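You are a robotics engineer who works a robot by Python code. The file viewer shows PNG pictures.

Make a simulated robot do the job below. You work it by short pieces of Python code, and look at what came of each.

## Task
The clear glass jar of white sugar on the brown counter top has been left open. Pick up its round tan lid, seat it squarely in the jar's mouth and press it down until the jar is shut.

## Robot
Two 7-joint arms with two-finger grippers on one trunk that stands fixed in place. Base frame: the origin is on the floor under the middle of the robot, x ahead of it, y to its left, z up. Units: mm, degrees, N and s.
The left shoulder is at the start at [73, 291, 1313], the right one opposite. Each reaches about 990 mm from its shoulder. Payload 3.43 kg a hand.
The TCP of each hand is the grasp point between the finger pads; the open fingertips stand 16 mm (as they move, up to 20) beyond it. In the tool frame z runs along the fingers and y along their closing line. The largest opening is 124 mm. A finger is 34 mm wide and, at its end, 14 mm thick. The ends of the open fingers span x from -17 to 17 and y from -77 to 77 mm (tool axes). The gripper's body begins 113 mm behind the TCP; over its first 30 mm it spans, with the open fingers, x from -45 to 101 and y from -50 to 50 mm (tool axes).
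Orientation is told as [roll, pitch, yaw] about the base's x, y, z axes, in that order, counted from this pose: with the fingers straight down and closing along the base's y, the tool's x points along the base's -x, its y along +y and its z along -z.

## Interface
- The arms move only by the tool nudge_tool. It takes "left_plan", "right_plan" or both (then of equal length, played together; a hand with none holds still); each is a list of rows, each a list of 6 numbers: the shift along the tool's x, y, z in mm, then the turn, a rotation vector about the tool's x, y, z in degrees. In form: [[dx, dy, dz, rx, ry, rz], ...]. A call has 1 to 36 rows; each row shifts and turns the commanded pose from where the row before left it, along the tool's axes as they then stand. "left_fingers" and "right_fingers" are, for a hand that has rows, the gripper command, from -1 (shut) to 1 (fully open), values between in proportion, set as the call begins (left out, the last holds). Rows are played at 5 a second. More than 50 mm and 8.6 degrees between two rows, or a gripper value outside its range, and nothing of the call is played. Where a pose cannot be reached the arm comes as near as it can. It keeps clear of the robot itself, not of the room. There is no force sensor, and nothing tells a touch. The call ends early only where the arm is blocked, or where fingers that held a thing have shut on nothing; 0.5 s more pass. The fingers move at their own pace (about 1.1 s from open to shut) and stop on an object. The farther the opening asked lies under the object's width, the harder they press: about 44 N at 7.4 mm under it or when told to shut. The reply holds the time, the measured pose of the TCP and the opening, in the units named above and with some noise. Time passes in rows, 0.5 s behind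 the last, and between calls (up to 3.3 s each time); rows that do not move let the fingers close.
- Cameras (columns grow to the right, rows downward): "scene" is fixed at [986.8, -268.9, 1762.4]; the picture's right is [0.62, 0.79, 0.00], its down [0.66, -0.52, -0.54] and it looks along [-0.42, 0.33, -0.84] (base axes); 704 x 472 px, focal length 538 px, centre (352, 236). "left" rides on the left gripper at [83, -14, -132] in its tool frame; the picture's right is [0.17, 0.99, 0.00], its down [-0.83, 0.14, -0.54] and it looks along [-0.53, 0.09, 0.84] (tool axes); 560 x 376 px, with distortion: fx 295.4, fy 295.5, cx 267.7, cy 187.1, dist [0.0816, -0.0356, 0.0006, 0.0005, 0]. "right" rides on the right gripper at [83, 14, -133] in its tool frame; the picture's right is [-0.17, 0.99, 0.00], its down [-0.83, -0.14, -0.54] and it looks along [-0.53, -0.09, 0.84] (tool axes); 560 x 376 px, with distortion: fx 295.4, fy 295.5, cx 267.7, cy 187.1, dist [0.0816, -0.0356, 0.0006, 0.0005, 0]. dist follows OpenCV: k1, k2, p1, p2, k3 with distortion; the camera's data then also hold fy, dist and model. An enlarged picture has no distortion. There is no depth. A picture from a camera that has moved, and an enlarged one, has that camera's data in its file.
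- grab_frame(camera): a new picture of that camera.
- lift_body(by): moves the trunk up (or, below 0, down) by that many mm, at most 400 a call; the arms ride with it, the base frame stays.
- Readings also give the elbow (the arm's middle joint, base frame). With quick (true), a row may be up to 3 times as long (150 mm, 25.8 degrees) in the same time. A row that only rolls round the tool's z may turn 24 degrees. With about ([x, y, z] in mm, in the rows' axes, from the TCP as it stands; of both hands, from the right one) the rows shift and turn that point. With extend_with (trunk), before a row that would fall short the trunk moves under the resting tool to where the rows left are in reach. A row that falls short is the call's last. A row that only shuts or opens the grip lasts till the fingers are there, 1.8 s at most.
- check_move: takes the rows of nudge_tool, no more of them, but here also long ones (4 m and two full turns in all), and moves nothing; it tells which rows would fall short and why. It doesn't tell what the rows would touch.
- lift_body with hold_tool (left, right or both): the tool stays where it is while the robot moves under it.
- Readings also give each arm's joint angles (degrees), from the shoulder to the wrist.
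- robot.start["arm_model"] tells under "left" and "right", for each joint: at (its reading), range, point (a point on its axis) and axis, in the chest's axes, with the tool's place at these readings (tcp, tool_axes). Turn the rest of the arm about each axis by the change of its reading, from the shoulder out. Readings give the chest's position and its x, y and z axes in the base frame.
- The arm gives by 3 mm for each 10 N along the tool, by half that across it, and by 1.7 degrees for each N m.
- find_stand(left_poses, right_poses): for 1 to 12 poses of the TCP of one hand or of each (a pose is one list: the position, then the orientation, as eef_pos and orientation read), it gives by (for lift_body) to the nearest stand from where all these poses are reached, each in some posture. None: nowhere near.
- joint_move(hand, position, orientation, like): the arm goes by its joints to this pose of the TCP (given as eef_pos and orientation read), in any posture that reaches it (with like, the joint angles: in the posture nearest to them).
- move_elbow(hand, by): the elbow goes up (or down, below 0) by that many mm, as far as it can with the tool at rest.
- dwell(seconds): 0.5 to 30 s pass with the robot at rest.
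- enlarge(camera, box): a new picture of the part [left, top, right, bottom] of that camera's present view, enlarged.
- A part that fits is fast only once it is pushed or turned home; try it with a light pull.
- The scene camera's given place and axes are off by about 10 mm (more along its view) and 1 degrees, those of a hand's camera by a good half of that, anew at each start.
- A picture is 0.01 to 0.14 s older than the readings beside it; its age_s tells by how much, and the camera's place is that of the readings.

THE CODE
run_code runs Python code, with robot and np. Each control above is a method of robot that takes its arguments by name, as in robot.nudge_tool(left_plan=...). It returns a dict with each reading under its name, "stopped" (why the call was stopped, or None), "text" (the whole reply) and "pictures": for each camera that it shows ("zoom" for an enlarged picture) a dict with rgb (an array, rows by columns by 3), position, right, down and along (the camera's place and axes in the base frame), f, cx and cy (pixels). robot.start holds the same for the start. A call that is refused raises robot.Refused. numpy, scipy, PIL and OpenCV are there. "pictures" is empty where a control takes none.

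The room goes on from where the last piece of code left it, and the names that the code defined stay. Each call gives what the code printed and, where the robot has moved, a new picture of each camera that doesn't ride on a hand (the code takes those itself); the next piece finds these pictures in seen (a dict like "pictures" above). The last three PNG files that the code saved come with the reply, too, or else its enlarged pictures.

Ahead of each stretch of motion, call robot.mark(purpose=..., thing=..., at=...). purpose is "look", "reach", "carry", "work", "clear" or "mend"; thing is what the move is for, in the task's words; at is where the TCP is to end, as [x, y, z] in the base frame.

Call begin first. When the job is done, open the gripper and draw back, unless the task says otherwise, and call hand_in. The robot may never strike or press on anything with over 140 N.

Request:
begin()

```text
The code runs in /workdir/runs/start0.
time: 0.0
left_eef_pos: [562.3, 269.3, 1240.2]
left_orientation: [0.1, -0.1, 0.0]
left_grip_width: 124.1
left_joint angles: [161.2, 27.8, -119.4, 92.5, -83.6, 38.6, 146.5]
left_elbow: [331.3, 444.9, 1552.3]
right_eef_pos: [411.0, -138.9, 1252.9]
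right_orientation: [0.0, -0.1, 0.0]
right_grip_width: 124.0
right_joint angles: [169.2, 23.1, -106.1, 119.4, -69.9, 45.0, -172.5]
right_elbow: [300.2, -414.0, 1598.2]
trunk travel left (down, up): [-467.0, 123.0]
chest position: [55.5, -0.5, 1321.5]
chest axes: [[0.8983, 0.0, -0.4395], [0.0, 1.0, 0.0], [0.4395, 0.0, 0.8983]]
at 0 s; pictures: scene
```

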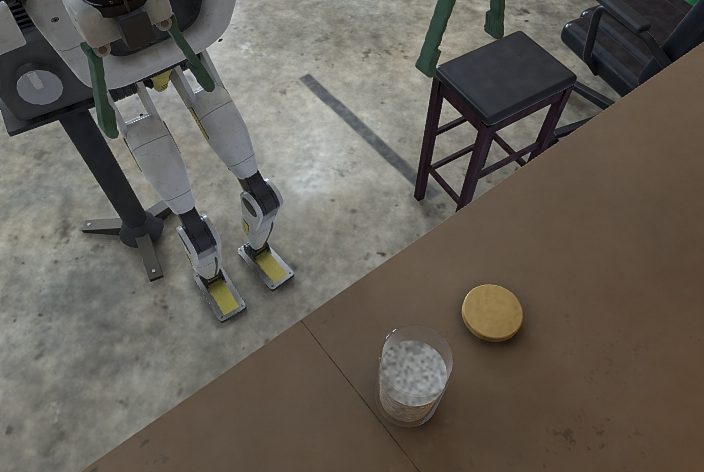

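```python
from PIL import Image
print(robot.start.keys())
print(robot.start['text'] if 'text' in robot.start else '')
def sv(p,name): Image.fromarray(p['rgb']).save(name)
def info(p): return {k:v for k,v in p.items() if k!='rgb'}
S=robot.start['pictures']['scene']; print(info(S))
z=robot.enlarge(camera='scene',box=[350,260,560,440])['pictures']['zoom']; sv(z,'z.png'); print(info(z), z['rgb'].shape)
L0=robot.grab_frame(camera='left')['pictures']['left']; sv(L0,'l.png'); print(info(L0))
R0=robot.grab_frame(camera='right')['pictures']['right']; sv(R0,'r.png'); print(info(R0))
print(robot.start['arm_model'])
```

```text
dict_keys(['stopped', 'text', 'time', 'left_eef_pos', 'left_orientation', 'left_grip_width', 'left_joint angles', 'left_elbow', 'right_eef_pos', 'right_orientation', 'right_grip_width', 'right_joint angles', 'right_elbow', 'trunk travel left (down, up)', 'chest position', 'chest axes', 'pictures', 'arm_model'])
time: 0.0
left_eef_pos: [562.3, 269.3, 1240.2]
left_orientation: [0.1, -0.1, 0.0]
left_grip_width: 124.1
left_joint angles: [161.2, 27.8, -119.4, 92.5, -83.6, 38.6, 146.5]
left_elbow: [331.3, 444.9, 1552.3]
right_eef_pos: [411.0, -138.9, 1252.9]
right_orientation: [0.0, -0.1, 0.0]
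right_grip_width: 124.0
right_joint angles: [169.2, 23.1, -106.1, 119.4, -69.9, 45.0, -172.5]
right_elbow: [300.2, -414.0, 1598.2]
trunk travel left (down, up): [-467.0, 123.0]
chest position: [55.5, -0.5, 1321.5]
chest axes: [[0.8983, 0.0, -0.4395], [0.0, 1.0, 0.0], [0.4395, 0.0, 0.8983]]
{'position': array([ 986.8, -268.9, 1762.4]), 'right': array([0.6173, 0.7867, 0.    ]), 'down': array([ 0.6627, -0.52  , -0.5388]), 'along': array([-0.4239,  0.3326, -0.8424]), 'f': 538.3, 'cx': 352.0, 'cy': 236.0, 'age_s': 0.049}
{'position': array([ 986.8, -268.9, 1762.4]), 'right': array([0.6173, 0.7867, 0.    ]), 'down': array([ 0.6627, -0.52  , -0.5388]), 'along': array([-0.4239,  0.3326, -0.8424]), 'f': 1411.5, 'cx': 81.9, 'cy': -62.9, 'age_s': 0.049} (472, 704, 3)
{'position': array([ 480.9,  257.1, 1373.6]), 'right': array([-0.1657,  0.9862, -0.0013]), 'down': array([0.8301, 0.1401, 0.5397]), 'along': array([ 0.5323,  0.0884, -0.8419]), 'f': 295.4, 'cx': 267.7, 'cy': 187.1, 'fy': 295.5, 'dist': array([ 0.0816, -0.0356,  0.0006,  0.0005,  0.    ]), 'model': 'radial', 'age_s': 0.033}
{'position': array([ 328.6, -123.5, 1385.4]), 'right': array([ 1.665e-01,  9.861e-01, -4.000e-04]), 'down': array([ 0.83  , -0.1399,  0.54  ]), 'along': array([ 0.5324, -0.0902, -0.8417]), 'f': 295.4, 'cx': 267.7, 'cy': 187.1, 'fy': 295.5, 'dist': array([ 0.0816, -0.0356,  0.0006,  0.0005,  0.    ]), 'model': 'radial', 'age_s': 0.042}
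{'left': {'at': [161.17, 27.79, -119.41, 92.51, -83.65, 38.57, 146.47], 'range': [[-66.0, 170.0], [-23.0, 147.0], [-147.0, 147.0], [2.0, 144.0], [-84.0, 84.0], [-115.0, 115.0], [-172.0, 172.0]], 'point': [[20.0, 216.1, 0.0], [20.0, 291.0, 0.0], [53.0, 344.8, 96.7], [149.0, 445.6, 329.5], [319.3, 242.2, 408.6], [384.3, 269.8, 370.5], [408.5, 269.8, 321.1]], 'axis': [[0.0, -1.0, 0.0], [-0.9465, 0.0, 0.3228], [-0.2856, -0.4662, -0.8373], [0.7506, 0.4345, -0.4979], [-0.3114, -0.432, -0.8464], [-0.4962, 0.8335, -0.2428], [-0.4394, 0.0001, 0.8983]], 'slides': [False, False, False, False, False, False, False], 'tcp': [492.0, 269.8, 150.5], 'tool_axes': [[-0.8983, 0.0, -0.4394], [0.0, 1.0, -0.0001], [0.4394, -0.0001, -0.8983]]}, 'right': {'at': [169.17, 23.08, -106.08, 119.39, -69.85, 44.95, -172.46], 'range': [[-66.0, 170.0], [-23.0, 147.0], [-147.0, 147.0], [2.0, 144.0], [-84.0, 84.0], [-115.0, 115.0], [-172.0, 172.0]], 'point': [[20.0, -216.0, 0.0], [20.0, -291.0, 0.0], [40.0, -336.2, 104.3], [97.5, -413.4, 357.9], [166.5, -145.8, 342.4], [242.0, -138.4, 316.2], [266.3, -138.4, 266.8]], 'axis': [[0.0, -1.0, 0.0], [0.9822, 0.0, -0.1879], [0.1728, -0.392, 0.9036], [-0.9234, 0.2548, 0.2872], [0.3188, 0.0923, 0.9433], [-0.1173, 0.9914, -0.0574], [0.4403, 0.0001, -0.8978]], 'slides': [False, False, False, False, False, False, False], 'tcp': [349.9, -138.4, 96.2], 'tool_axes': [[-0.8978, 0.0007, -0.4403], [0.0006, 1.0, 0.0004], [0.4403, 0.0001, -0.8978]]}}
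at 0 s; pictures: z.png, l.png, r.png
```

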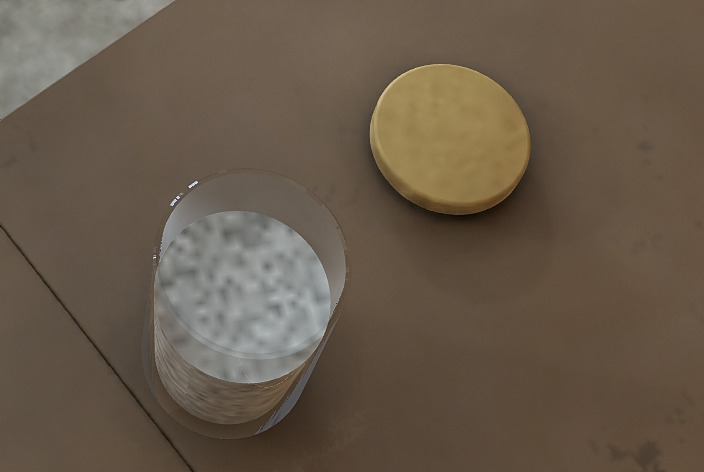

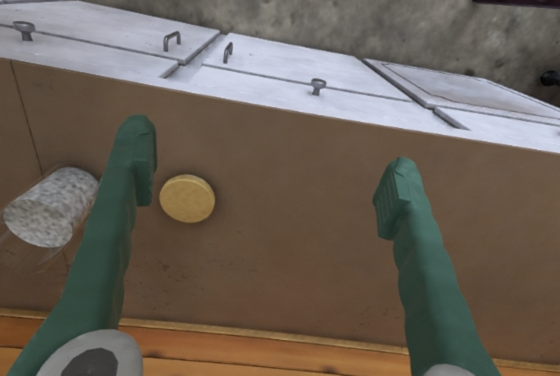

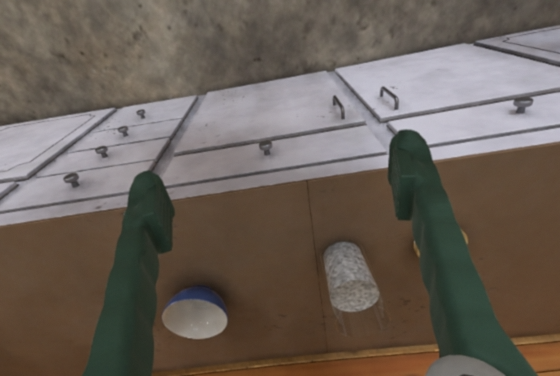

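```python
zl=robot.enlarge(camera='left',box=[140,160,240,235])['pictures']['zoom']; sv(zl,'zl.png'); print(info(zl), zl['rgb'].shape)
zl2=robot.enlarge(camera='left',box=[0,150,160,310])['pictures']['zoom']; sv(zl2,'zl2.png'); print(info(zl2), zl2['rgb'].shape)
zr=robot.enlarge(camera='right',box=[290,230,430,355])['pictures']['zoom']; sv(zr,'zr.png'); print(info(zr), zr['rgb'].shape)
```

```text
{'position': array([ 480.9,  257.1, 1373.6]), 'right': array([-0.1657,  0.9862, -0.0013]), 'down': array([0.8301, 0.1401, 0.5397]), 'along': array([ 0.5323,  0.0884, -0.8419]), 'f': 1482.6, 'cx': 665.5, 'cy': 135.8, 'age_s': 0.033} (375, 560, 3)
{'position': array([ 480.9,  257.1, 1373.6]), 'right': array([-0.1657,  0.9862, -0.0013]), 'down': array([0.8301, 0.1401, 0.5397]), 'along': array([ 0.5323,  0.0884, -0.8419]), 'f': 706.3, 'cx': 670.4, 'cy': 87.7, 'age_s': 0.033} (375, 560, 3)
{'position': array([ 328.6, -123.5, 1385.4]), 'right': array([ 1.665e-01,  9.861e-01, -4.000e-04]), 'down': array([ 0.83  , -0.1399,  0.54  ]), 'along': array([ 0.5324, -0.0902, -0.8417]), 'f': 908.1, 'cx': 2.5, 'cy': -129.0, 'age_s': 0.042} (375, 560, 3)
at 0 s; pictures: zl.png, zl2.png, zr.png
```

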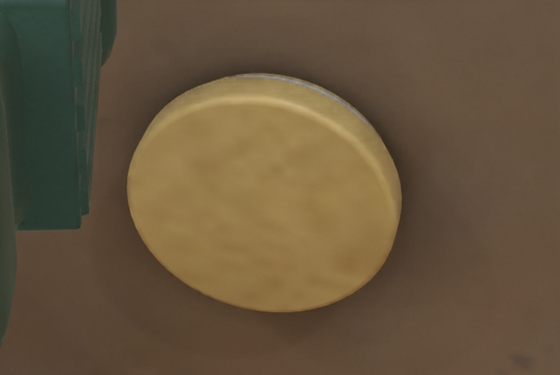

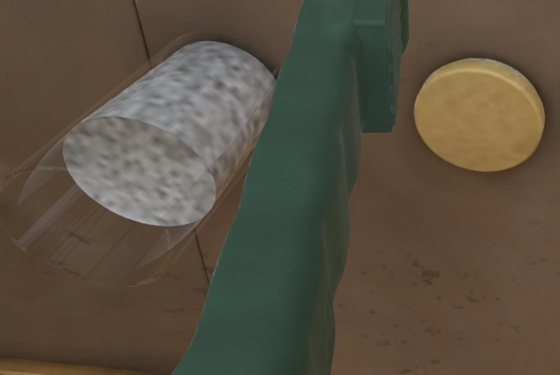

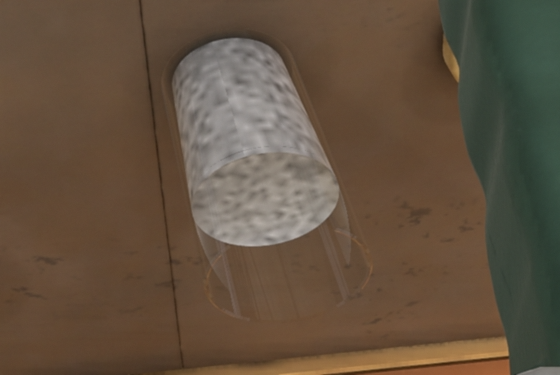

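```python
zs1=robot.enlarge(camera='scene',box=[432,273,552,353])['pictures']['zoom']; sv(zs1,'zs1.png'); print(info(zs1), zs1['rgb'].shape)
zs2=robot.enlarge(camera='scene',box=[330,318,500,432])['pictures']['zoom']; sv(zs2,'zs2.png'); print(info(zs2), zs2['rgb'].shape)
```

```text
{'position': array([ 986.8, -268.9, 1762.4]), 'right': array([0.6173, 0.7867, 0.    ]), 'down': array([ 0.6627, -0.52  , -0.5388]), 'along': array([-0.4239,  0.3326, -0.8424]), 'f': 3158.0, 'cx': -469.3, 'cy': -215.7, 'age_s': 0.049} (472, 704, 3)
{'position': array([ 986.8, -268.9, 1762.4]), 'right': array([0.6173, 0.7867, 0.    ]), 'down': array([ 0.6627, -0.52  , -0.5388]), 'along': array([-0.4239,  0.3326, -0.8424]), 'f': 2228.7, 'cx': 91.2, 'cy': -339.5, 'age_s': 0.049} (472, 704, 3)
at 0 s; pictures: zs1.png, zs2.png
```

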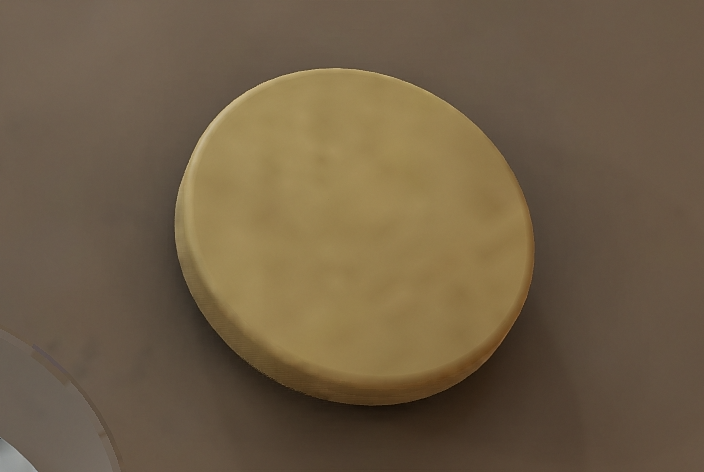

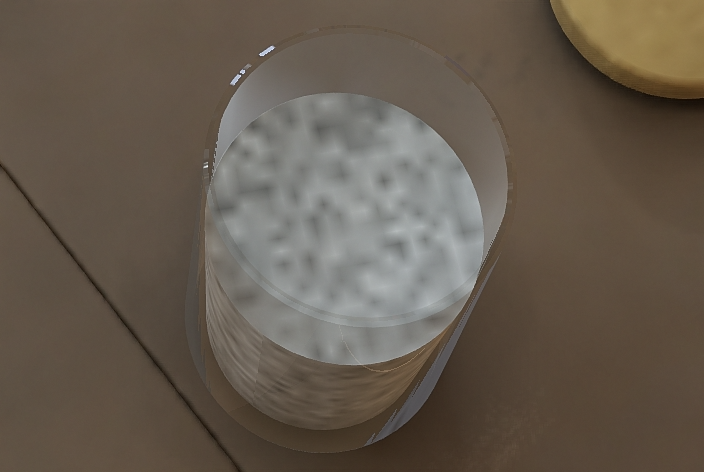

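```python
import cv2
from scipy.optimize import least_squares
from scipy.spatial.transform import Rotation as Rot
def ray(p,uv):
    uv=np.atleast_2d(np.array(uv,float))
    if 'dist' in p and p.get('dist') is not None:
        K=np.array([[p['f'],0,p['cx']],[0,p.get('fy',p['f']),p['cy']],[0,0,1]])
        n=cv2.undistortPoints(uv.reshape(-1,1,2),K,np.array(p['dist'],float)).reshape(-1,2)
    else: n=(uv-[p['cx'],p['cy']])/p['f']
    d=n[:,:1]*p['right']+n[:,1:]*p['down']+p['along']
    return d/np.linalg.norm(d,axis=1,keepdims=True)
def proj(p,X):
    X=np.atleast_2d(X)-p['position']
    c=np.stack([X@p['right'],X@p['down'],X@p['along']],1)
    if 'dist' in p and p.get('dist') is not None:
        K=np.array([[p['f'],0,p['cx']],[0,p.get('fy',p['f']),p['cy']],[0,0,1]])
        return cv2.projectPoints(c,np.zeros(3),np.zeros(3),K,np.array(p['dist'],float))[0].reshape(-1,2)
    return c[:,:2]/c[:,2:]*p['f']+[p['cx'],p['cy']]
def onz(p,uv,z):
    d=ray(p,uv); t=(z-p['position'][2])/d[:,2]
    return p['position']+d*t[:,None]
def fitc(P):
    A=np.c_[2*P[:,:2],np.ones(len(P))]; s=np.linalg.lstsq(A,(P[:,:2]**2).sum(1),rcond=None)[0]
    r=np.sqrt(s[2]+s[0]**2+s[1]**2)
    return s[:2],r,np.std(np.linalg.norm(P[:,:2]-s[:2],axis=1))
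def fit3(obs,x0):
    def f(x):
        return np.concatenate([np.linalg.norm(onz(p,uv,x[2])[:,:2]-x[:2],axis=1)-x[3] for p,uv in obs])
    s=least_squares(f,x0); return s.x.round(1),np.std(s.fun).round(2)
lid_s=[(335,69),(260,86),(205,140),(189,210),(215,291),(290,358),(380,381),(470,353),(520,290),(529,230),(495,148),(420,89)]
lid_l=[(235,100),(175,113),(137,150),(128,190),(155,252),(215,298),(280,311),(350,291),(388,240),(389,195),(355,143),(300,109)]
print('lid',fit3([(zs1,lid_s),(zl,lid_l)],[750,100,900,50]))
sug_s=[(335,93),(260,117),(217,170),(208,215),(232,293),(290,347),(360,365),(430,346),(475,290),(483,230),(458,160),(400,107)]
sug_l=[(110,116),(75,126),(63,150),(80,187),(120,215),(165,226),(203,215),(216,190),(195,152),(155,126)]
sug_r=[(275,151),(225,163),(196,187),(192,210),(213,237),(257,246),(305,234),(334,210),(339,188),(318,160)]
print('sugar',fit3([(zs2,sug_s),(zl2,sug_l),(zr,sug_r)],[750,-50,1000,45]))
print('sugar sl',fit3([(zs2,sug_s),(zl2,sug_l)],[750,-50,1000,45]))
print('sugar sr',fit3([(zs2,sug_s),(zr,sug_r)],[750,-50,1000,45]))
print('sugar lr',fit3([(zl2,sug_l),(zr,sug_r)],[750,-50,1000,45]))
rim_s=[(350,26),(268,45),(232,78),(203,160),(212,220),(260,290),(320,321),(375,328),(450,306),(500,252),(516,185),(498,112),(440,50)]
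rim_r=[(205,285),(217,308),(250,322),(300,322),(345,304),(370,280),(372,258),(355,235),(330,227),(222,255)]
rim_l=[(0,200),(15,243),(60,274),(120,288),(160,275)]
print('rim',fit3([(zs2,rim_s),(zr,rim_r)],[750,-50,1050,50]))
for zz in (1020,1040,1060,1080): print(zz,fitc(onz(zs2,rim_s,zz)),fitc(onz(zr,rim_r,zz)))
for n,p in (('a',zr),('b',zl2)):
    im=cv2.resize(p['rgb'],None,fx=2,fy=2,interpolation=cv2.INTER_CUBIC).astype(float)
    im=np.clip((im-60)*3,0,255).astype(np.uint8); Image.fromarray(im).save(n+'.png')
```

```text
lid (array([828.5, 160.7, 916.8,  49.3]), np.float64(1.0))
sugar (array([ 842.6,  -42.2, 1007.2,   47.6]), np.float64(2.3))
sugar sl (array([ 842.5,  -44.2, 1004.5,   47.8]), np.float64(0.85))
sugar sr (array([ 843.8,  -42.2, 1007.9,   47.6]), np.float64(1.89))
sugar lr (array([ 836.4,  -39.6, 1011.9,   46.7]), np.float64(1.42))
rim (array([ 843.1,  -42.1, 1061.4,   50.7]), np.float64(2.8))
1020 (array([834.45230712, -32.0968234 ]), np.float64(54.22399291847245), np.float64(0.3489964470277522)) (array([910.11614198, -27.28581802]), np.float64(55.417881205740336), np.float64(0.9854145606181982))
1040 (array([838.55650143, -38.47621932]), np.float64(52.76321724719363), np.float64(0.33959460308852013)) (array([878.2871249 , -32.55205677]), np.float64(52.38460910909314), np.float64(0.9314783504034831))
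1060 (array([842.66069574, -44.85561524]), np.float64(51.302441575898925), np.float64(0.3301927591492803)) (array([846.45810782, -37.81829552]), np.float64(49.35133701243985), np.float64(0.8775421401889808))
1080 (array([846.76489006, -51.23501116]), np.float64(49.84166590460625), np.float64(0.3207909152099801)) (array([814.62909075, -43.08453428]), np.float64(46.31806491580104), np.float64(0.8236059299745571))
at 0 s; pictures: a.png, b.png
```

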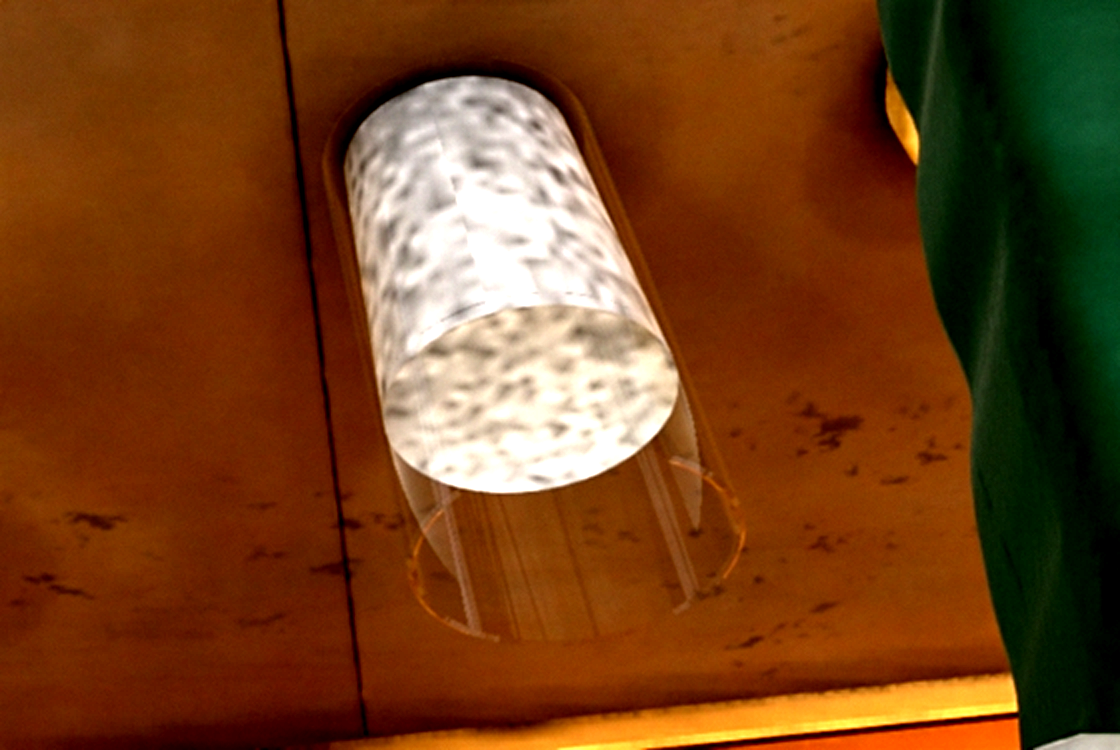

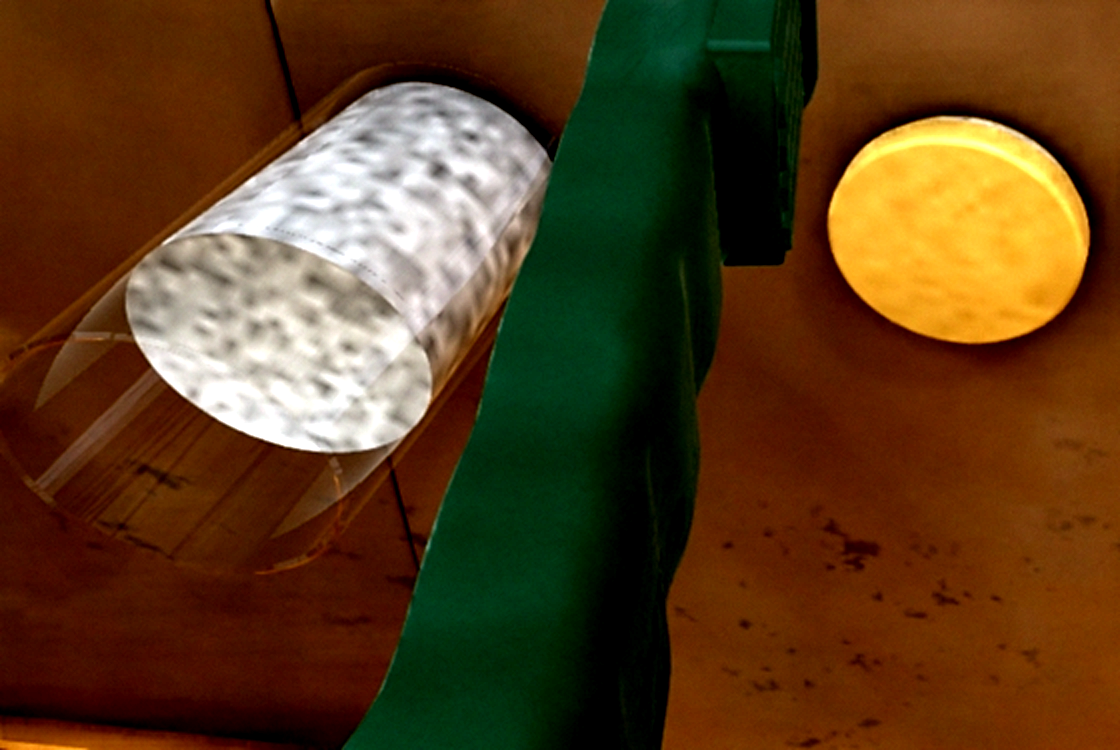

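```python
R0m=np.array([[-1,0,0],[0,1,0],[0,0,-1.]])
def Rof(o): return Rot.from_euler('xyz',o,degrees=True).as_matrix()@R0m
def oof(R): return Rot.from_matrix(R@R0m.T).as_euler('xyz',degrees=True)
for yaw in (0,-20,-45,-70,20):
    r=robot.find_stand(left_poses=[[828,161,1000,0,0,yaw],[828,161,912,0,0,yaw],[842,-43,1110,0,0,yaw],[842,-43,1055,0,0,yaw]])
    print(yaw,r['text'])
for yaw in (0,20,45):
    r=robot.find_stand(right_poses=[[828,161,1000,0,0,yaw],[828,161,912,0,0,yaw],[842,-43,1110,0,0,yaw],[842,-43,1055,0,0,yaw]])
    print('R',yaw,r['text'])
# counter height from base of the jar and seam
bot_s=[(186,310),(192,365),(225,415),(275,445),(325,453),(375,443),(420,408)]
bot_r=[(162,85),(170,58),(195,38),(240,29),(275,38),(292,58)]
print(fit3([(zs2,bot_s),(zr,bot_r)],[842,-43,890,51]))
for zz in (880,890,900): print(zz,fitc(onz(zs2,bot_s,zz)),fitc(onz(zr,bot_r,zz)))
def tri(obs):
    A=np.zeros((3,3));b=np.zeros(3)
    for p,uv in obs:
        d=ray(p,uv)[0];M=np.eye(3)-np.outer(d,d);A+=M;b+=M@p['position']
    X=np.linalg.solve(A,b)
    return X.round(1),[np.linalg.norm(np.cross(X-p['position'],ray(p,uv)[0])).round(1) for p,uv in obs]
print(tri([(S,(302,320)),(L0,(10,59)),(R0,(307,181))]))
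```

```text
0 by: None
-20 by: None
-45 by: None
-70 by: None
20 by: None
R 0 by: None
R 20 by: None
R 45 by: None
(array([843.8, -43.5, 904. ,  52.2]), np.float64(2.19))
880 (array([840.61186442, -41.93392124]), np.float64(51.449443140448), np.float64(0.41410782636888455)) (array([864.55088233, -37.50286429]), np.float64(50.77315998381492), np.float64(0.24728425817164087))
890 (array([842.26857493, -44.50606629]), np.float64(50.866380548220555), np.float64(0.4094148546283761)) (array([853.94639317, -39.2044301 ]), np.float64(49.76854660859013), np.float64(0.24239141570678915))
900 (array([843.92528545, -47.07821133]), np.float64(50.28331795594502), np.float64(0.4047218828880265)) (array([843.341904 , -40.9059959]), np.float64(48.76393323336373), np.float64(0.23749857324201973))
(array([ 631.9, -100.3,  896.2]), [np.float64(2.3), np.float64(5.0), np.float64(4.5)])
at 0 s; pictures: scene
```

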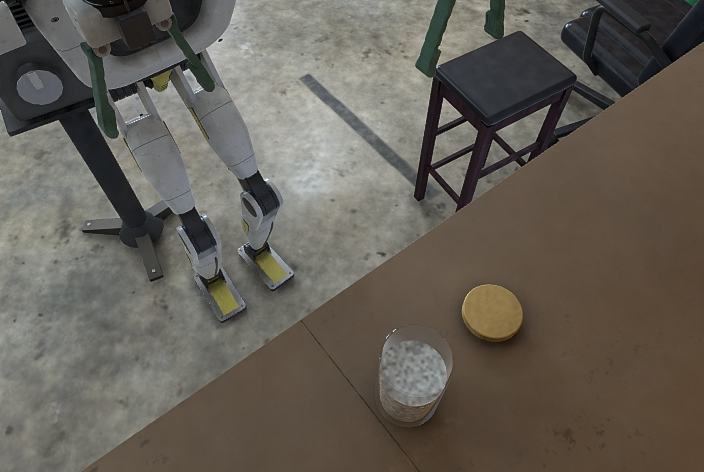

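```python
import time
for hand in ('left','right'):
  for yaw in ((0,-15,-30) if hand=='left' else (15,30)):
    for pitch in (-10,-15,-20,-25,-30,-35,-45):
        P=[[828,161,1000,0,pitch,yaw],[828,161,912,0,pitch,yaw],[842,-43,1110,0,pitch,yaw],[842,-43,1055,0,pitch,yaw]]
        r=robot.find_stand(**{hand+'_poses':P})
        print(hand,yaw,pitch,r['text'])
```

```text
left 0 -10 by: None
left 0 -15 by: None
left 0 -20 by: None
left 0 -25 by: None
left 0 -30 by: None
left 0 -35 by: None
left 0 -45 by: 0.0
left -15 -10 by: None
left -15 -15 by: None
left -15 -20 by: None
left -15 -25 by: None
left -15 -30 by: None
left -15 -35 by: 0.0
left -15 -45 by: -100.0
left -30 -10 by: None
left -30 -15 by: None
left -30 -20 by: None
left -30 -25 by: None
left -30 -30 by: None
left -30 -35 by: 0.0
left -30 -45 by: -200.0
right 15 -10 by: None
right 15 -15 by: None
right 15 -20 by: None
right 15 -25 by: None
right 15 -30 by: None
right 15 -35 by: None
right 15 -45 by: None
right 30 -10 by: None
right 30 -15 by: None
right 30 -20 by: None
right 30 -25 by: None
right 30 -30 by: None
right 30 -35 by: None
right 30 -45 by: -100.0
at 0 s; pictures: scene
```

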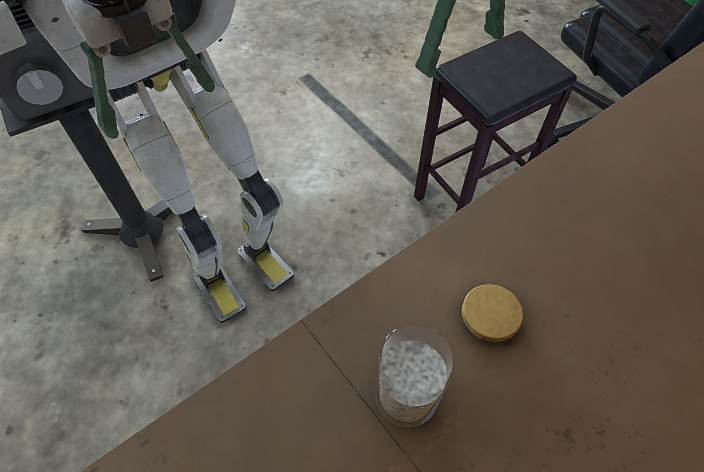

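```python
f1=robot.enlarge(camera='left',box=[330,145,480,245])['pictures']['zoom']; sv(f1,'f1.png'); print(info(f1))
f2=robot.enlarge(camera='left',box=[60,105,220,215])['pictures']['zoom']; sv(f2,'f2.png'); print(info(f2))
f3=robot.enlarge(camera='scene',box=[400,0,530,87])['pictures']['zoom']; sv(f3,'f3.png'); print(info(f3))
AM=robot.start['arm_model']
def fk(hand,q,st):
    m=AM[hand]; R=np.eye(3); t=np.zeros(3); pts=[]
    for i in range(7):
        a=np.array(m['axis'][i]);p=np.array(m['point'][i])
        pts.append(R@p+t)
        Ri=Rot.from_rotvec(a/np.linalg.norm(a)*np.radians(q[i]-m['at'][i])).as_matrix()
        t=R@(p-Ri@p)+t; R=R@Ri
    C=np.array(st['chest axes']).T; c=np.array(st['chest position'])
    return C@(R@np.array(m['tcp'])+t)+c, C@R@np.array(m['tool_axes']).T, [C@p+c for p in pts]
st=robot.start
p,R,pts=fk('left',st['left_joint angles'],st); print(p,R.round(3),np.round(pts))
```

```text
{'position': array([ 480.9,  257.1, 1373.6]), 'right': array([-0.1657,  0.9862, -0.0013]), 'down': array([0.8301, 0.1401, 0.5397]), 'along': array([ 0.5323,  0.0884, -0.8419]), 'f': 1116.4, 'cx': -225.8, 'cy': 158.3, 'age_s': 0.033}
{'position': array([ 480.9,  257.1, 1373.6]), 'right': array([-0.1657,  0.9862, -0.0013]), 'down': array([0.8301, 0.1401, 0.5397]), 'along': array([ 0.5323,  0.0884, -0.8419]), 'f': 1014.7, 'cx': 707.8, 'cy': 279.8, 'age_s': 0.033}
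{'position': array([ 986.8, -268.9, 1762.4]), 'right': array([0.6173, 0.7867, 0.    ]), 'down': array([ 0.6627, -0.52  , -0.5388]), 'along': array([-0.4239,  0.3326, -0.8424]), 'f': 2915.1, 'cx': -259.9, 'cy': 1278.0, 'age_s': 0.049}
[ 563.72377669  269.0278537  1240.79323218] [[-1.    -0.     0.001]
 [-0.     1.    -0.001]
 [-0.001 -0.001 -1.   ]] [[  73.  216. 1313.]
 [  73.  290. 1313.]
 [ 146.  344. 1385.]
 [ 334.  445. 1552.]
 [ 522.  242. 1549.]
 [ 564.  269. 1486.]
 [ 564.  269. 1431.]]
at 0 s; pictures: f1.png, f2.png, f3.png
```

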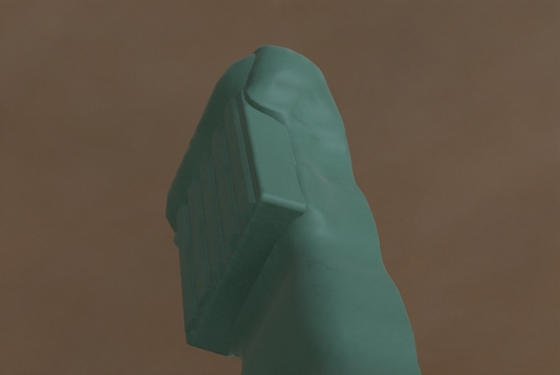

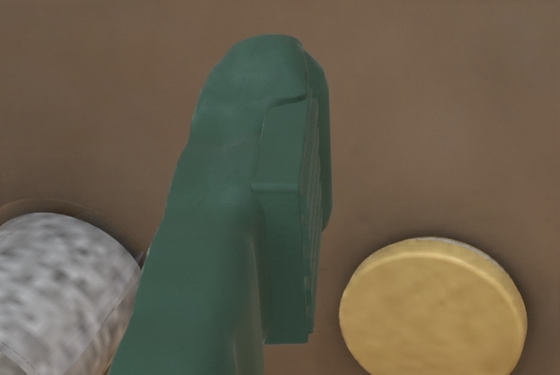

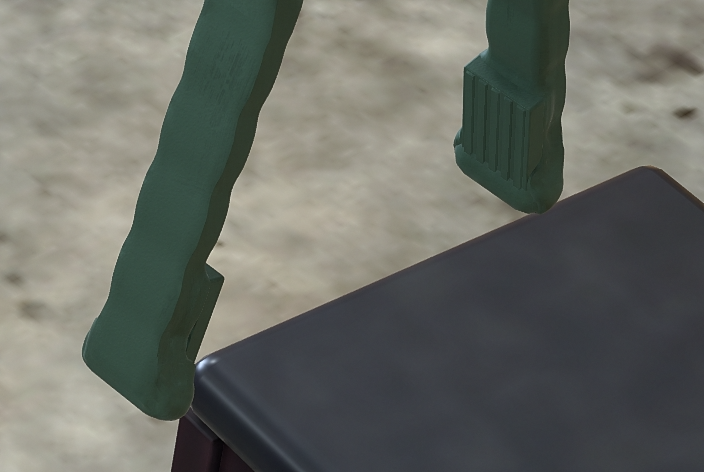

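```python
from scipy.spatial.transform import Slerp
def rows_from(poses):
    rows=[]
    for (p0,Ra),(p1,Rb) in zip(poses[:-1],poses[1:]):
        rows.append([*(Ra.T@(np.array(p1)-np.array(p0))),*Rot.from_matrix(Ra.T@Rb).as_rotvec(degrees=True)])
    return [[float(v) for v in r] for r in rows]
cur=(np.array(st['left_eef_pos']),Rof(st['left_orientation']))
for pitch in (-33,-36,-40):
  for y1,y2 in ((-10,-24),(-22,-22),(0,-15)):
    Ra=Rof([0,pitch,y1]);Rb=Rof([0,pitch,y2])
    P=[cur,([800,165,1010],Ra),([828,161,920],Ra),([828,150,1090],Ra),([842,-43,1115],Rb),([842,-43,1080],Rb),([848,-45,1060],Rb)]
    print(pitch,y1,y2,robot.check_move(left_plan=rows_from(P))['text'])
# pad outline in tool frame
def on_tool_y(p,uv,y,pose):
    o=pose[1].T@(p['position']-pose[0]); d=ray(p,uv)@pose[1]
    return o+d*((y-o[1])/d[:,1])[:,None]
print(on_tool_y(f1,[(261,197),(188,343),(244,94),(255,52),(230,65),(205,110),(167,200),(168,222),(180,245)],62,cur).round(1))
print(on_tool_y(f3,[(466,68),(530,111),(524,190),(461,140),(454,148),(458,166),(490,192),(522,211),(535,212)],62,cur).round(1))
```

```text
-33 -10 -24 left hand would fall short: row 4 (row 4: the arm would meet the robot's body; short by 58.0 mm and 4.0 degrees; another posture of the arm reaches the last pose; with extend_with the robot looks for a place from which the rows are in reach)
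-33 -22 -22 left hand would fall short: row 4 (row 4: the arm would meet the robot's body; short by 59.0 mm and 0.0 degrees; another posture of the arm reaches the last pose; with extend_with the robot looks for a place from which the rows are in reach)
-33 0 -15 left hand would fall short: row 4 (row 4: the arm would meet the robot's body; short by 73.0 mm and 6.0 degrees; another posture of the arm reaches the last pose; with extend_with the robot looks for a place from which the rows are in reach)
-36 -10 -24 left hand would fall short: row 4 (row 4: the arm would meet the robot's body; short by 38.0 mm and 3.0 degrees; another posture of the arm reaches the last pose; with extend_with the robot looks for a place from which the rows are in reach)
-36 -22 -22 left hand would fall short: row 4 (row 4: the arm would meet the robot's body; short by 38.0 mm and 0.0 degrees; another posture of the arm reaches the last pose; with extend_with the robot looks for a place from which the rows are in reach)
-36 0 -15 left hand would fall short: row 4 (row 4: the arm would meet the robot's body; short by 55.0 mm and 4.0 degrees; another posture of the arm reaches the last pose; with extend_with the robot looks for a place from which the rows are in reach)
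-40 -10 -24 left hand would fall short: row 4 (row 4: the arm would meet the robot's body; short by 17.0 mm and 1.0 degrees; another posture of the arm reaches the last pose; with extend_with the robot looks for a place from which the rows are in reach)
-40 -22 -22 left hand would fall short: row 4 (row 4: the arm would meet the robot's body; short by 12.0 mm and 0.0 degrees; another posture of the arm reaches the last pose; with extend_with the robot looks for a place from which the rows are in reach)
-40 0 -15 left hand would fall short: row 4 (row 4: the arm would meet the robot's body; short by 31.0 mm and 2.0 degrees; another posture of the arm reaches the last pose; with extend_with the robot looks for a place from which the rows are in reach)
[[ 12.1  62.  -16.6]
 [-13.2  62.  -16.2]
 [ 19.3  62.   -2.5]
 [ 24.7  62.   -0.6]
 [ 20.2  62.    4.1]
 [ 12.1  62.    5.5]
 [ -3.6  62.    5.2]
 [ -5.7  62.    2.3]
 [ -5.6  62.   -3.5]]
[[ 15.1  62.  -23.2]
 [ -9.1  62.  -23.2]
 [-13.7  62.   -0.7]
 [ 11.1  62.   -2.5]
 [ 12.8  62.    1.1]
 [ 10.1  62.    5.4]
 [ -2.8  62.    6.4]
 [-14.9  62.    5.6]
 [-19.2  62.    3.3]]
at 0 s; pictures: scene
```

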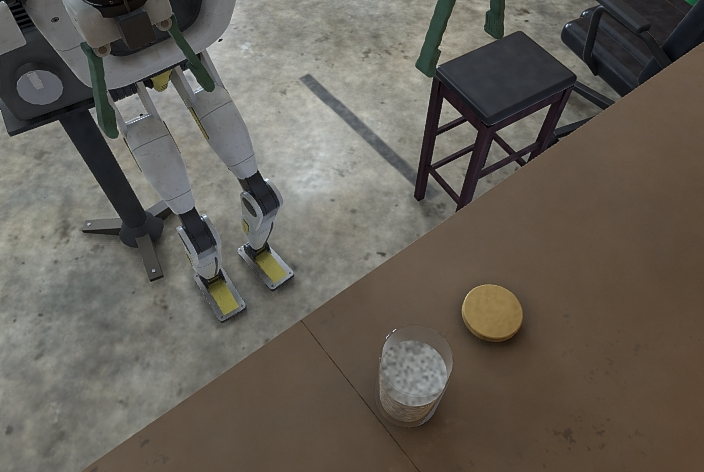

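```python
def ik(hand,p,R,q0,st,w=1e-3,fix=None):
    rg=np.array(AM[hand]['range'])
    def f(q):
        pp,RR,_=fk(hand,q,st)
        e=[*(pp-p),*(Rot.from_matrix(RR@R.T).as_rotvec(degrees=True)*4),*(w*(q-q0))]
        if fix: e.append(q[fix[0]]-fix[1])
        return e
    s=least_squares(f,np.clip(q0,rg[:,0]+.1,rg[:,1]-.1),bounds=(rg[:,0],rg[:,1]))
    return s.x,np.linalg.norm(s.fun[:6])
rng=np.random.default_rng(0)
rg=np.array(AM['left']['range'])
for o in ([0,-38,-24],[0,38,156]):
    sols=[]
    for k in range(25):
        q,e=ik('left',np.array([842,-43,1080]),Rof(o),rng.uniform(rg[:,0],rg[:,1]),st)
        if e<1: sols.append(q)
    print(o)
    for q in sorted(sols,key=lambda q:q[2]): print(q.round(0),fk('left',q,st)[2][3].round(0))
for pitch in (-38,-42,-45):
  for y1,y2 in ((-10,-24),(-20,-35),(-20,-45)):
    Ra=Rof([0,pitch,y1]);Rb=Rof([0,pitch,y2])
    P=[cur,([800,165,1010],Ra),([828,161,920],Ra),([828,150,1090],Ra),([842,-43,1105],Rb),([842,-43,1080],Rb),([848,-45,1060],Rb)]
    print(pitch,y1,y2,robot.check_move(left_plan=rows_from(P))['text'])
```

```text
[0, -38, -24]
[ 130.   -8. -124.   47.  -40.    9.  135.] [ 445.  211. 1384.]
[ 129.   -8. -123.   47.  -41.    9.  134.] [ 445.  212. 1383.]
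[112.  -5. -71.  38. -59. -26.  94.] [ 454.  224. 1299.]
[108.  -6. -58.  37. -59. -36.  85.] [ 452.  223. 1278.]
[ 94. -11. -24.  45. -46. -66.  51.] [ 432.  204. 1199.]
[ 91. -13. -19.  49. -37. -71.  39.] [ 422.  192. 1180.]
[ 89. -14. -17.  50. -33. -72.  34.] [ 419.  187. 1174.]
[ 85. -23. -10.  54.  13. -76. -14.] [ 390.  135. 1156.]
[0, 38, 156]
[ 137.  -13. -147.   52.  -22.   18.  -23.] [ 430.  185. 1418.]
[ 126.   -7. -114.   45.  -46.    4.  -53.] [ 448.  216. 1368.]
[ 124.   -6. -107.   43.  -50.   -0.  -59.] [ 451.  219. 1356.]
[117.  -5. -87.  39. -57. -14. -74.] [ 454.  223. 1324.]
[113.  -5. -73.  38. -59. -24. -84.] [ 454.  224. 1302.]
[ 84. -22. -11.  54.   7. -77. 172.] [ 392.  142. 1153.]
[ 85. -23. -10.  54.  13. -76. 166.] [ 390.  135. 1156.]
[ 85. -23. -10.  54.  13. -76. 166.] [ 390.  135. 1156.]
[ 85. -23. -10.  54.  13. -76. 166.] [ 390.  135. 1156.]
-38 -10 -24 left hand would fall short: row 4 (row 4: the arm would meet the robot's body; short by 30.0 mm and 2.0 degrees; another posture of the arm reaches the last pose; with extend_with the robot looks for a place from which the rows are in reach)
-38 -20 -35 left hand would fall short: row 4 (row 4: the arm would meet the robot's body; short by 11.0 mm and 1.0 degrees; another posture of the arm reaches the last pose; with extend_with the robot looks for a place from which the rows are in reach)
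-38 -20 -45 left hand would fall short: row 4 (row 4: the arm would meet the robot's body; short by 8.0 mm and 1.0 degrees; another posture of the arm reaches the last pose; with extend_with the robot looks for a place from which the rows are in reach)
-42 -10 -24 every row is in reach
-42 -20 -35 every row is in reach
-42 -20 -45 every row is in reach
-45 -10 -24 every row is in reach
-45 -20 -35 every row is in reach
-45 -20 -45 every row is in reach
at 0 s; pictures: scene
```

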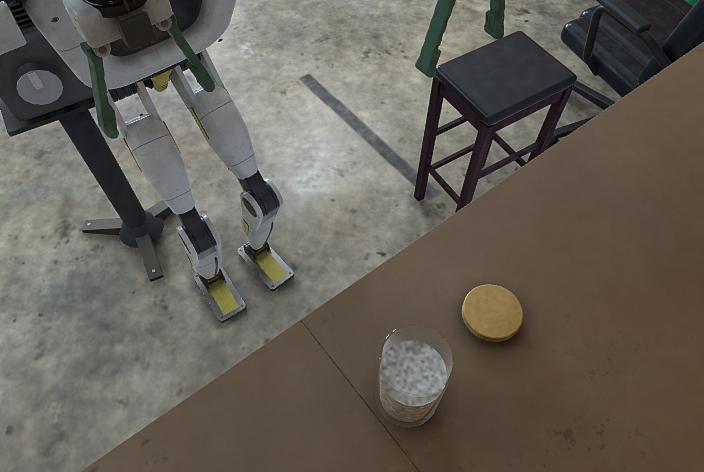

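```python
for pitch in (-42,-45):
  for y1,y2 in ((-20,-30),(-20,-38),(-38,-38),(-20,-46)):
    Ra=Rof([0,pitch,y1]);Rb=Rof([0,pitch,y2])
    P=[cur,([800,165,1010],Ra),([828,161,920],Ra),([828,150,1090],Ra),([842,-43,1105],Rb),([842+45,-43-45,1085],Rb)]
    print(pitch,y1,y2,robot.check_move(left_plan=rows_from(P))['text'])
```

```text
-42 -20 -30 left hand would fall short: row 5 (row 5: the arm would meet the robot's body; short by 58.0 mm and 0.0 degrees; no clear posture reaches the last pose from here; it does with the tool turned by [-15.0, -26.0, 0.0] degrees about the base axes; with extend_with the robot looks for a place from which the rows are in reach)
-42 -20 -38 left hand would fall short: row 5 (row 5: the arm would meet the robot's body; short by 52.0 mm and 0.0 degrees; no clear posture reaches the last pose from here; it does with the tool turned by [-1.0, -26.0, 14.0] degrees about the base axes; with extend_with the robot looks for a place from which the rows are in reach)
-42 -38 -38 left hand would fall short: row 5 (row 5: the arm would meet the robot's body; short by 53.0 mm and 0.0 degrees; no clear posture reaches the last pose from here; it does with the tool turned by [-1.0, -26.0, 14.0] degrees about the base axes; with extend_with the robot looks for a place from which the rows are in reach)
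-42 -20 -46 left hand would fall short: row 5 (row 5: the arm would meet the robot's body; short by 52.0 mm and 0.0 degrees; the last pose is in reach with the trunk moved by -50.0 mm; with extend_with the robot looks for a place from which the rows are in reach)
-45 -20 -30 left hand would fall short: row 5 (row 5: the arm would meet the robot's body; short by 44.0 mm and 0.0 degrees; no clear posture reaches the last pose from here; it does with the tool turned by [-15.0, -26.0, 0.0] degrees about the base axes; with extend_with the robot looks for a place from which the rows are in reach)
-45 -20 -38 left hand would fall short: row 5 (row 5: the arm would meet the robot's body; short by 39.0 mm and 0.0 degrees; no clear posture reaches the last pose from here; it does with the tool turned by [-1.0, -26.0, 15.0] degrees about the base axes; with extend_with the robot looks for a place from which the rows are in reach)
-45 -38 -38 left hand would fall short: row 5 (row 5: the arm would meet the robot's body; short by 40.0 mm and 0.0 degrees; no clear posture reaches the last pose from here; it does with the tool turned by [-1.0, -26.0, 15.0] degrees about the base axes; with extend_with the robot looks for a place from which the rows are in reach)
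-45 -20 -46 left hand would fall short: row 5 (row 5: the arm would meet the robot's body; short by 39.0 mm and 0.0 degrees; another posture of the arm reaches the last pose; with extend_with the robot looks for a place from which the rows are in reach)
at 0 s; pictures: scene
```

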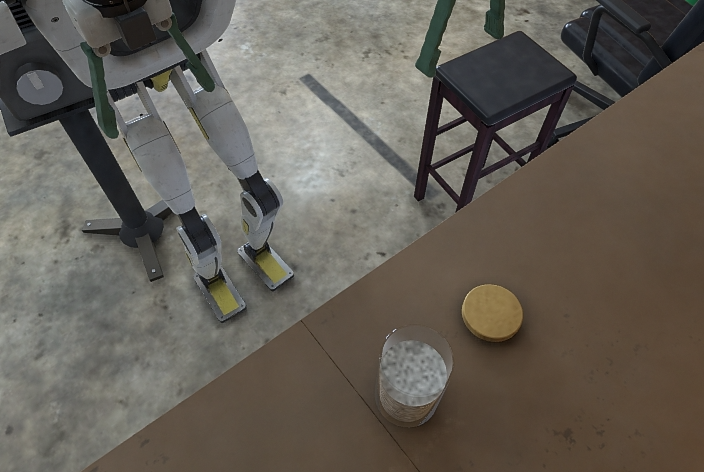

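```python
from scipy.interpolate import CubicSpline
def ease(n):
    # trapezoid-like smooth profile
    t=(np.arange(n)+.5)/n; v=np.minimum(1,np.minimum(t,1-t)/0.25); s=np.r_[0,np.cumsum(v)]; return s/s[-1]
def bez(ctrl,m=400):
    ctrl=[np.array(c,float) for c in ctrl]; t=np.linspace(0,1,m)[:,None]
    P=[np.tile(c,(m,1)) for c in ctrl]
    while len(P)>1: P=[a*(1-t)+b*t for a,b in zip(P[:-1],P[1:])]
    return P[0]
def plan(start,ctrl,Rend,step=42,rstep=7.5,nmin=1):
    C=bez([start[0],*ctrl]); L=np.r_[0,np.cumsum(np.linalg.norm(np.diff(C,axis=0),axis=1))]
    ang=np.degrees(Rot.from_matrix(start[1].T@Rend).magnitude())
    n=nmin
    while np.diff(ease(n)).max()*L[-1]>step or np.diff(ease(n)).max()*ang>rstep: n+=1
    s=ease(n); sl=Slerp([0,1],Rot.from_matrix([start[1],Rend]))
    return [(np.array([np.interp(u*L[-1],L,C[:,k]) for k in range(3)]),sl(min(u,1)).as_matrix()) for u in s]
cmd=cur
def go(P,fingers=None):
    global cmd,st
    kw={} if fingers is None else {'left_fingers':fingers}
    st=robot.nudge_tool(left_plan=rows_from(P),**kw); cmd=P[-1]
    print(st['text']); print('stopped',st['stopped'],'cmd',cmd[0].round(1),oof(cmd[1]).round(1))
    return st
RG=Rof([0,-45,-40]); H=np.array([np.cos(np.radians(-40)),np.sin(np.radians(-40)),0]); Y=RG[:,1]
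pre=np.array([828,161,985.])-30*H
P=plan(cmd,[[740,220,1110],pre],RG); print(len(P))
ck=robot.check_move(left_plan=rows_from(P+[([828,161,919],RG),([828,150,1090],RG),([842,-43,1110],RG),([850,-50,1060],RG)]))['text']; print(ck)
if 'every row' in ck:
    robot.mark(purpose='reach',thing='round tan lid',at=[828,161,921])
    go(P)
    L1=robot.grab_frame(camera='left')['pictures']['left']; sv(L1,'l.png'); print(info(L1))
```

```text
13
every row is in reach
time: 2.9
left_eef_pos: [804.6, 179.9, 984.4]
left_orientation: [0.0, -45.0, -39.9]
left_grip_width: 124.1
left_joint angles: [122.3, 30.6, -122.8, 76.5, -17.5, 3.2, 103.6]
left_elbow: [418.0, 464.0, 1334.3]
right_eef_pos: [411.0, -139.0, 1252.9]
right_orientation: [0.0, -0.1, 0.0]
right_grip_width: 124.0
right_joint angles: [169.1, 23.1, -106.1, 119.4, -69.8, 44.9, -172.4]
right_elbow: [300.2, -414.0, 1598.2]
left joints allow a turn about the tool's z of: [290.0, -160.0]
trunk travel left (down, up): [-467.0, 123.0]
chest position: [55.4, -0.6, 1321.7]
chest axes: [[0.8984, 0.0, -0.4392], [0.0, 1.0, 0.0001], [0.4392, -0.0001, 0.8984]]
stopped None cmd [805.  180.3 985. ] [ -0. -45. -40.]
{'position': array([ 680.1,  266.5, 1020. ]), 'right': array([ 0.5429,  0.8316, -0.1173]), 'down': array([ 0.2467, -0.0245,  0.9688]), 'along': array([ 0.8027, -0.5548, -0.2185]), 'f': 295.4, 'cx': 267.7, 'cy': 187.1, 'fy': 295.5, 'dist': array([ 0.0816, -0.0356,  0.0006,  0.0005,  0.    ]), 'model': 'radial', 'age_s': 0.053}
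at 3 s; pictures: scene, l.png
```

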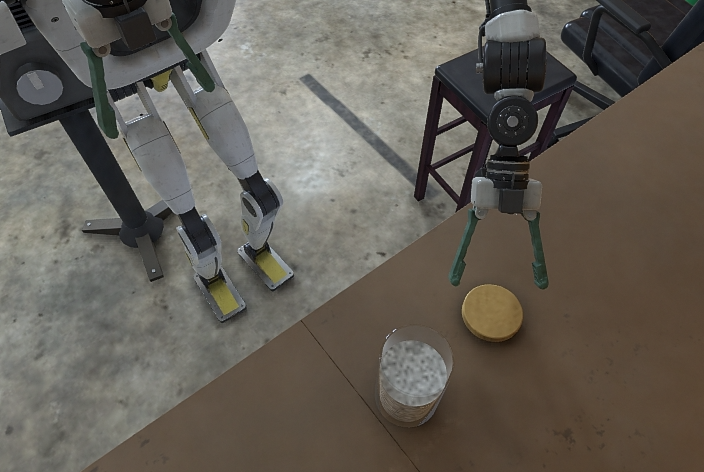

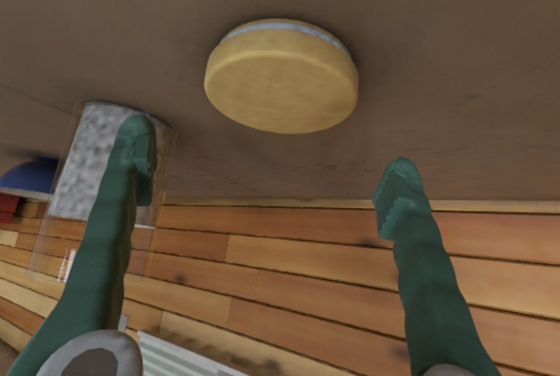

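```python
st1=st
a1=robot.enlarge(camera='left',box=[185,8,380,140])['pictures']['zoom']; print(info(a1))
a2=robot.enlarge(camera='left',box=[10,90,200,300])['pictures']['zoom']; print(info(a2))
a3=robot.enlarge(camera='scene',box=[420,240,580,347])['pictures']['zoom']; print(info(a3))
def up(p,name,k=2,gain=None):
    im=cv2.resize(p['rgb'],None,fx=k,fy=k,interpolation=cv2.INTER_CUBIC)
    if gain: im=np.clip((im.astype(float)-gain[0])*gain[1],0,255).astype(np.uint8)
    Image.fromarray(im).save(name)
up(a1,'a1.png');up(a2,'a2.png',gain=(30,1.8));up(a3,'a3.png')
```

```text
{'position': array([ 680.1,  266.5, 1020. ]), 'right': array([ 0.5429,  0.8316, -0.1173]), 'down': array([ 0.2467, -0.0245,  0.9688]), 'along': array([ 0.8027, -0.5548, -0.2185]), 'f': 856.9, 'cx': 238.2, 'cy': 508.9, 'age_s': 0.053}
{'position': array([ 680.1,  266.5, 1020. ]), 'right': array([ 0.5429,  0.8316, -0.1173]), 'down': array([ 0.2467, -0.0245,  0.9688]), 'along': array([ 0.8027, -0.5548, -0.2185]), 'f': 535.3, 'cx': 508.0, 'cy': 173.9, 'age_s': 0.053}
{'position': array([ 986.8, -268.9, 1762.4]), 'right': array([0.6173, 0.7867, 0.    ]), 'down': array([ 0.6627, -0.52  , -0.5388]), 'along': array([-0.4239,  0.3326, -0.8424]), 'f': 2368.5, 'cx': -299.2, 'cy': -17.0, 'age_s': 0.036}
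at 3 s; pictures: a1.png, a2.png, a3.png
```

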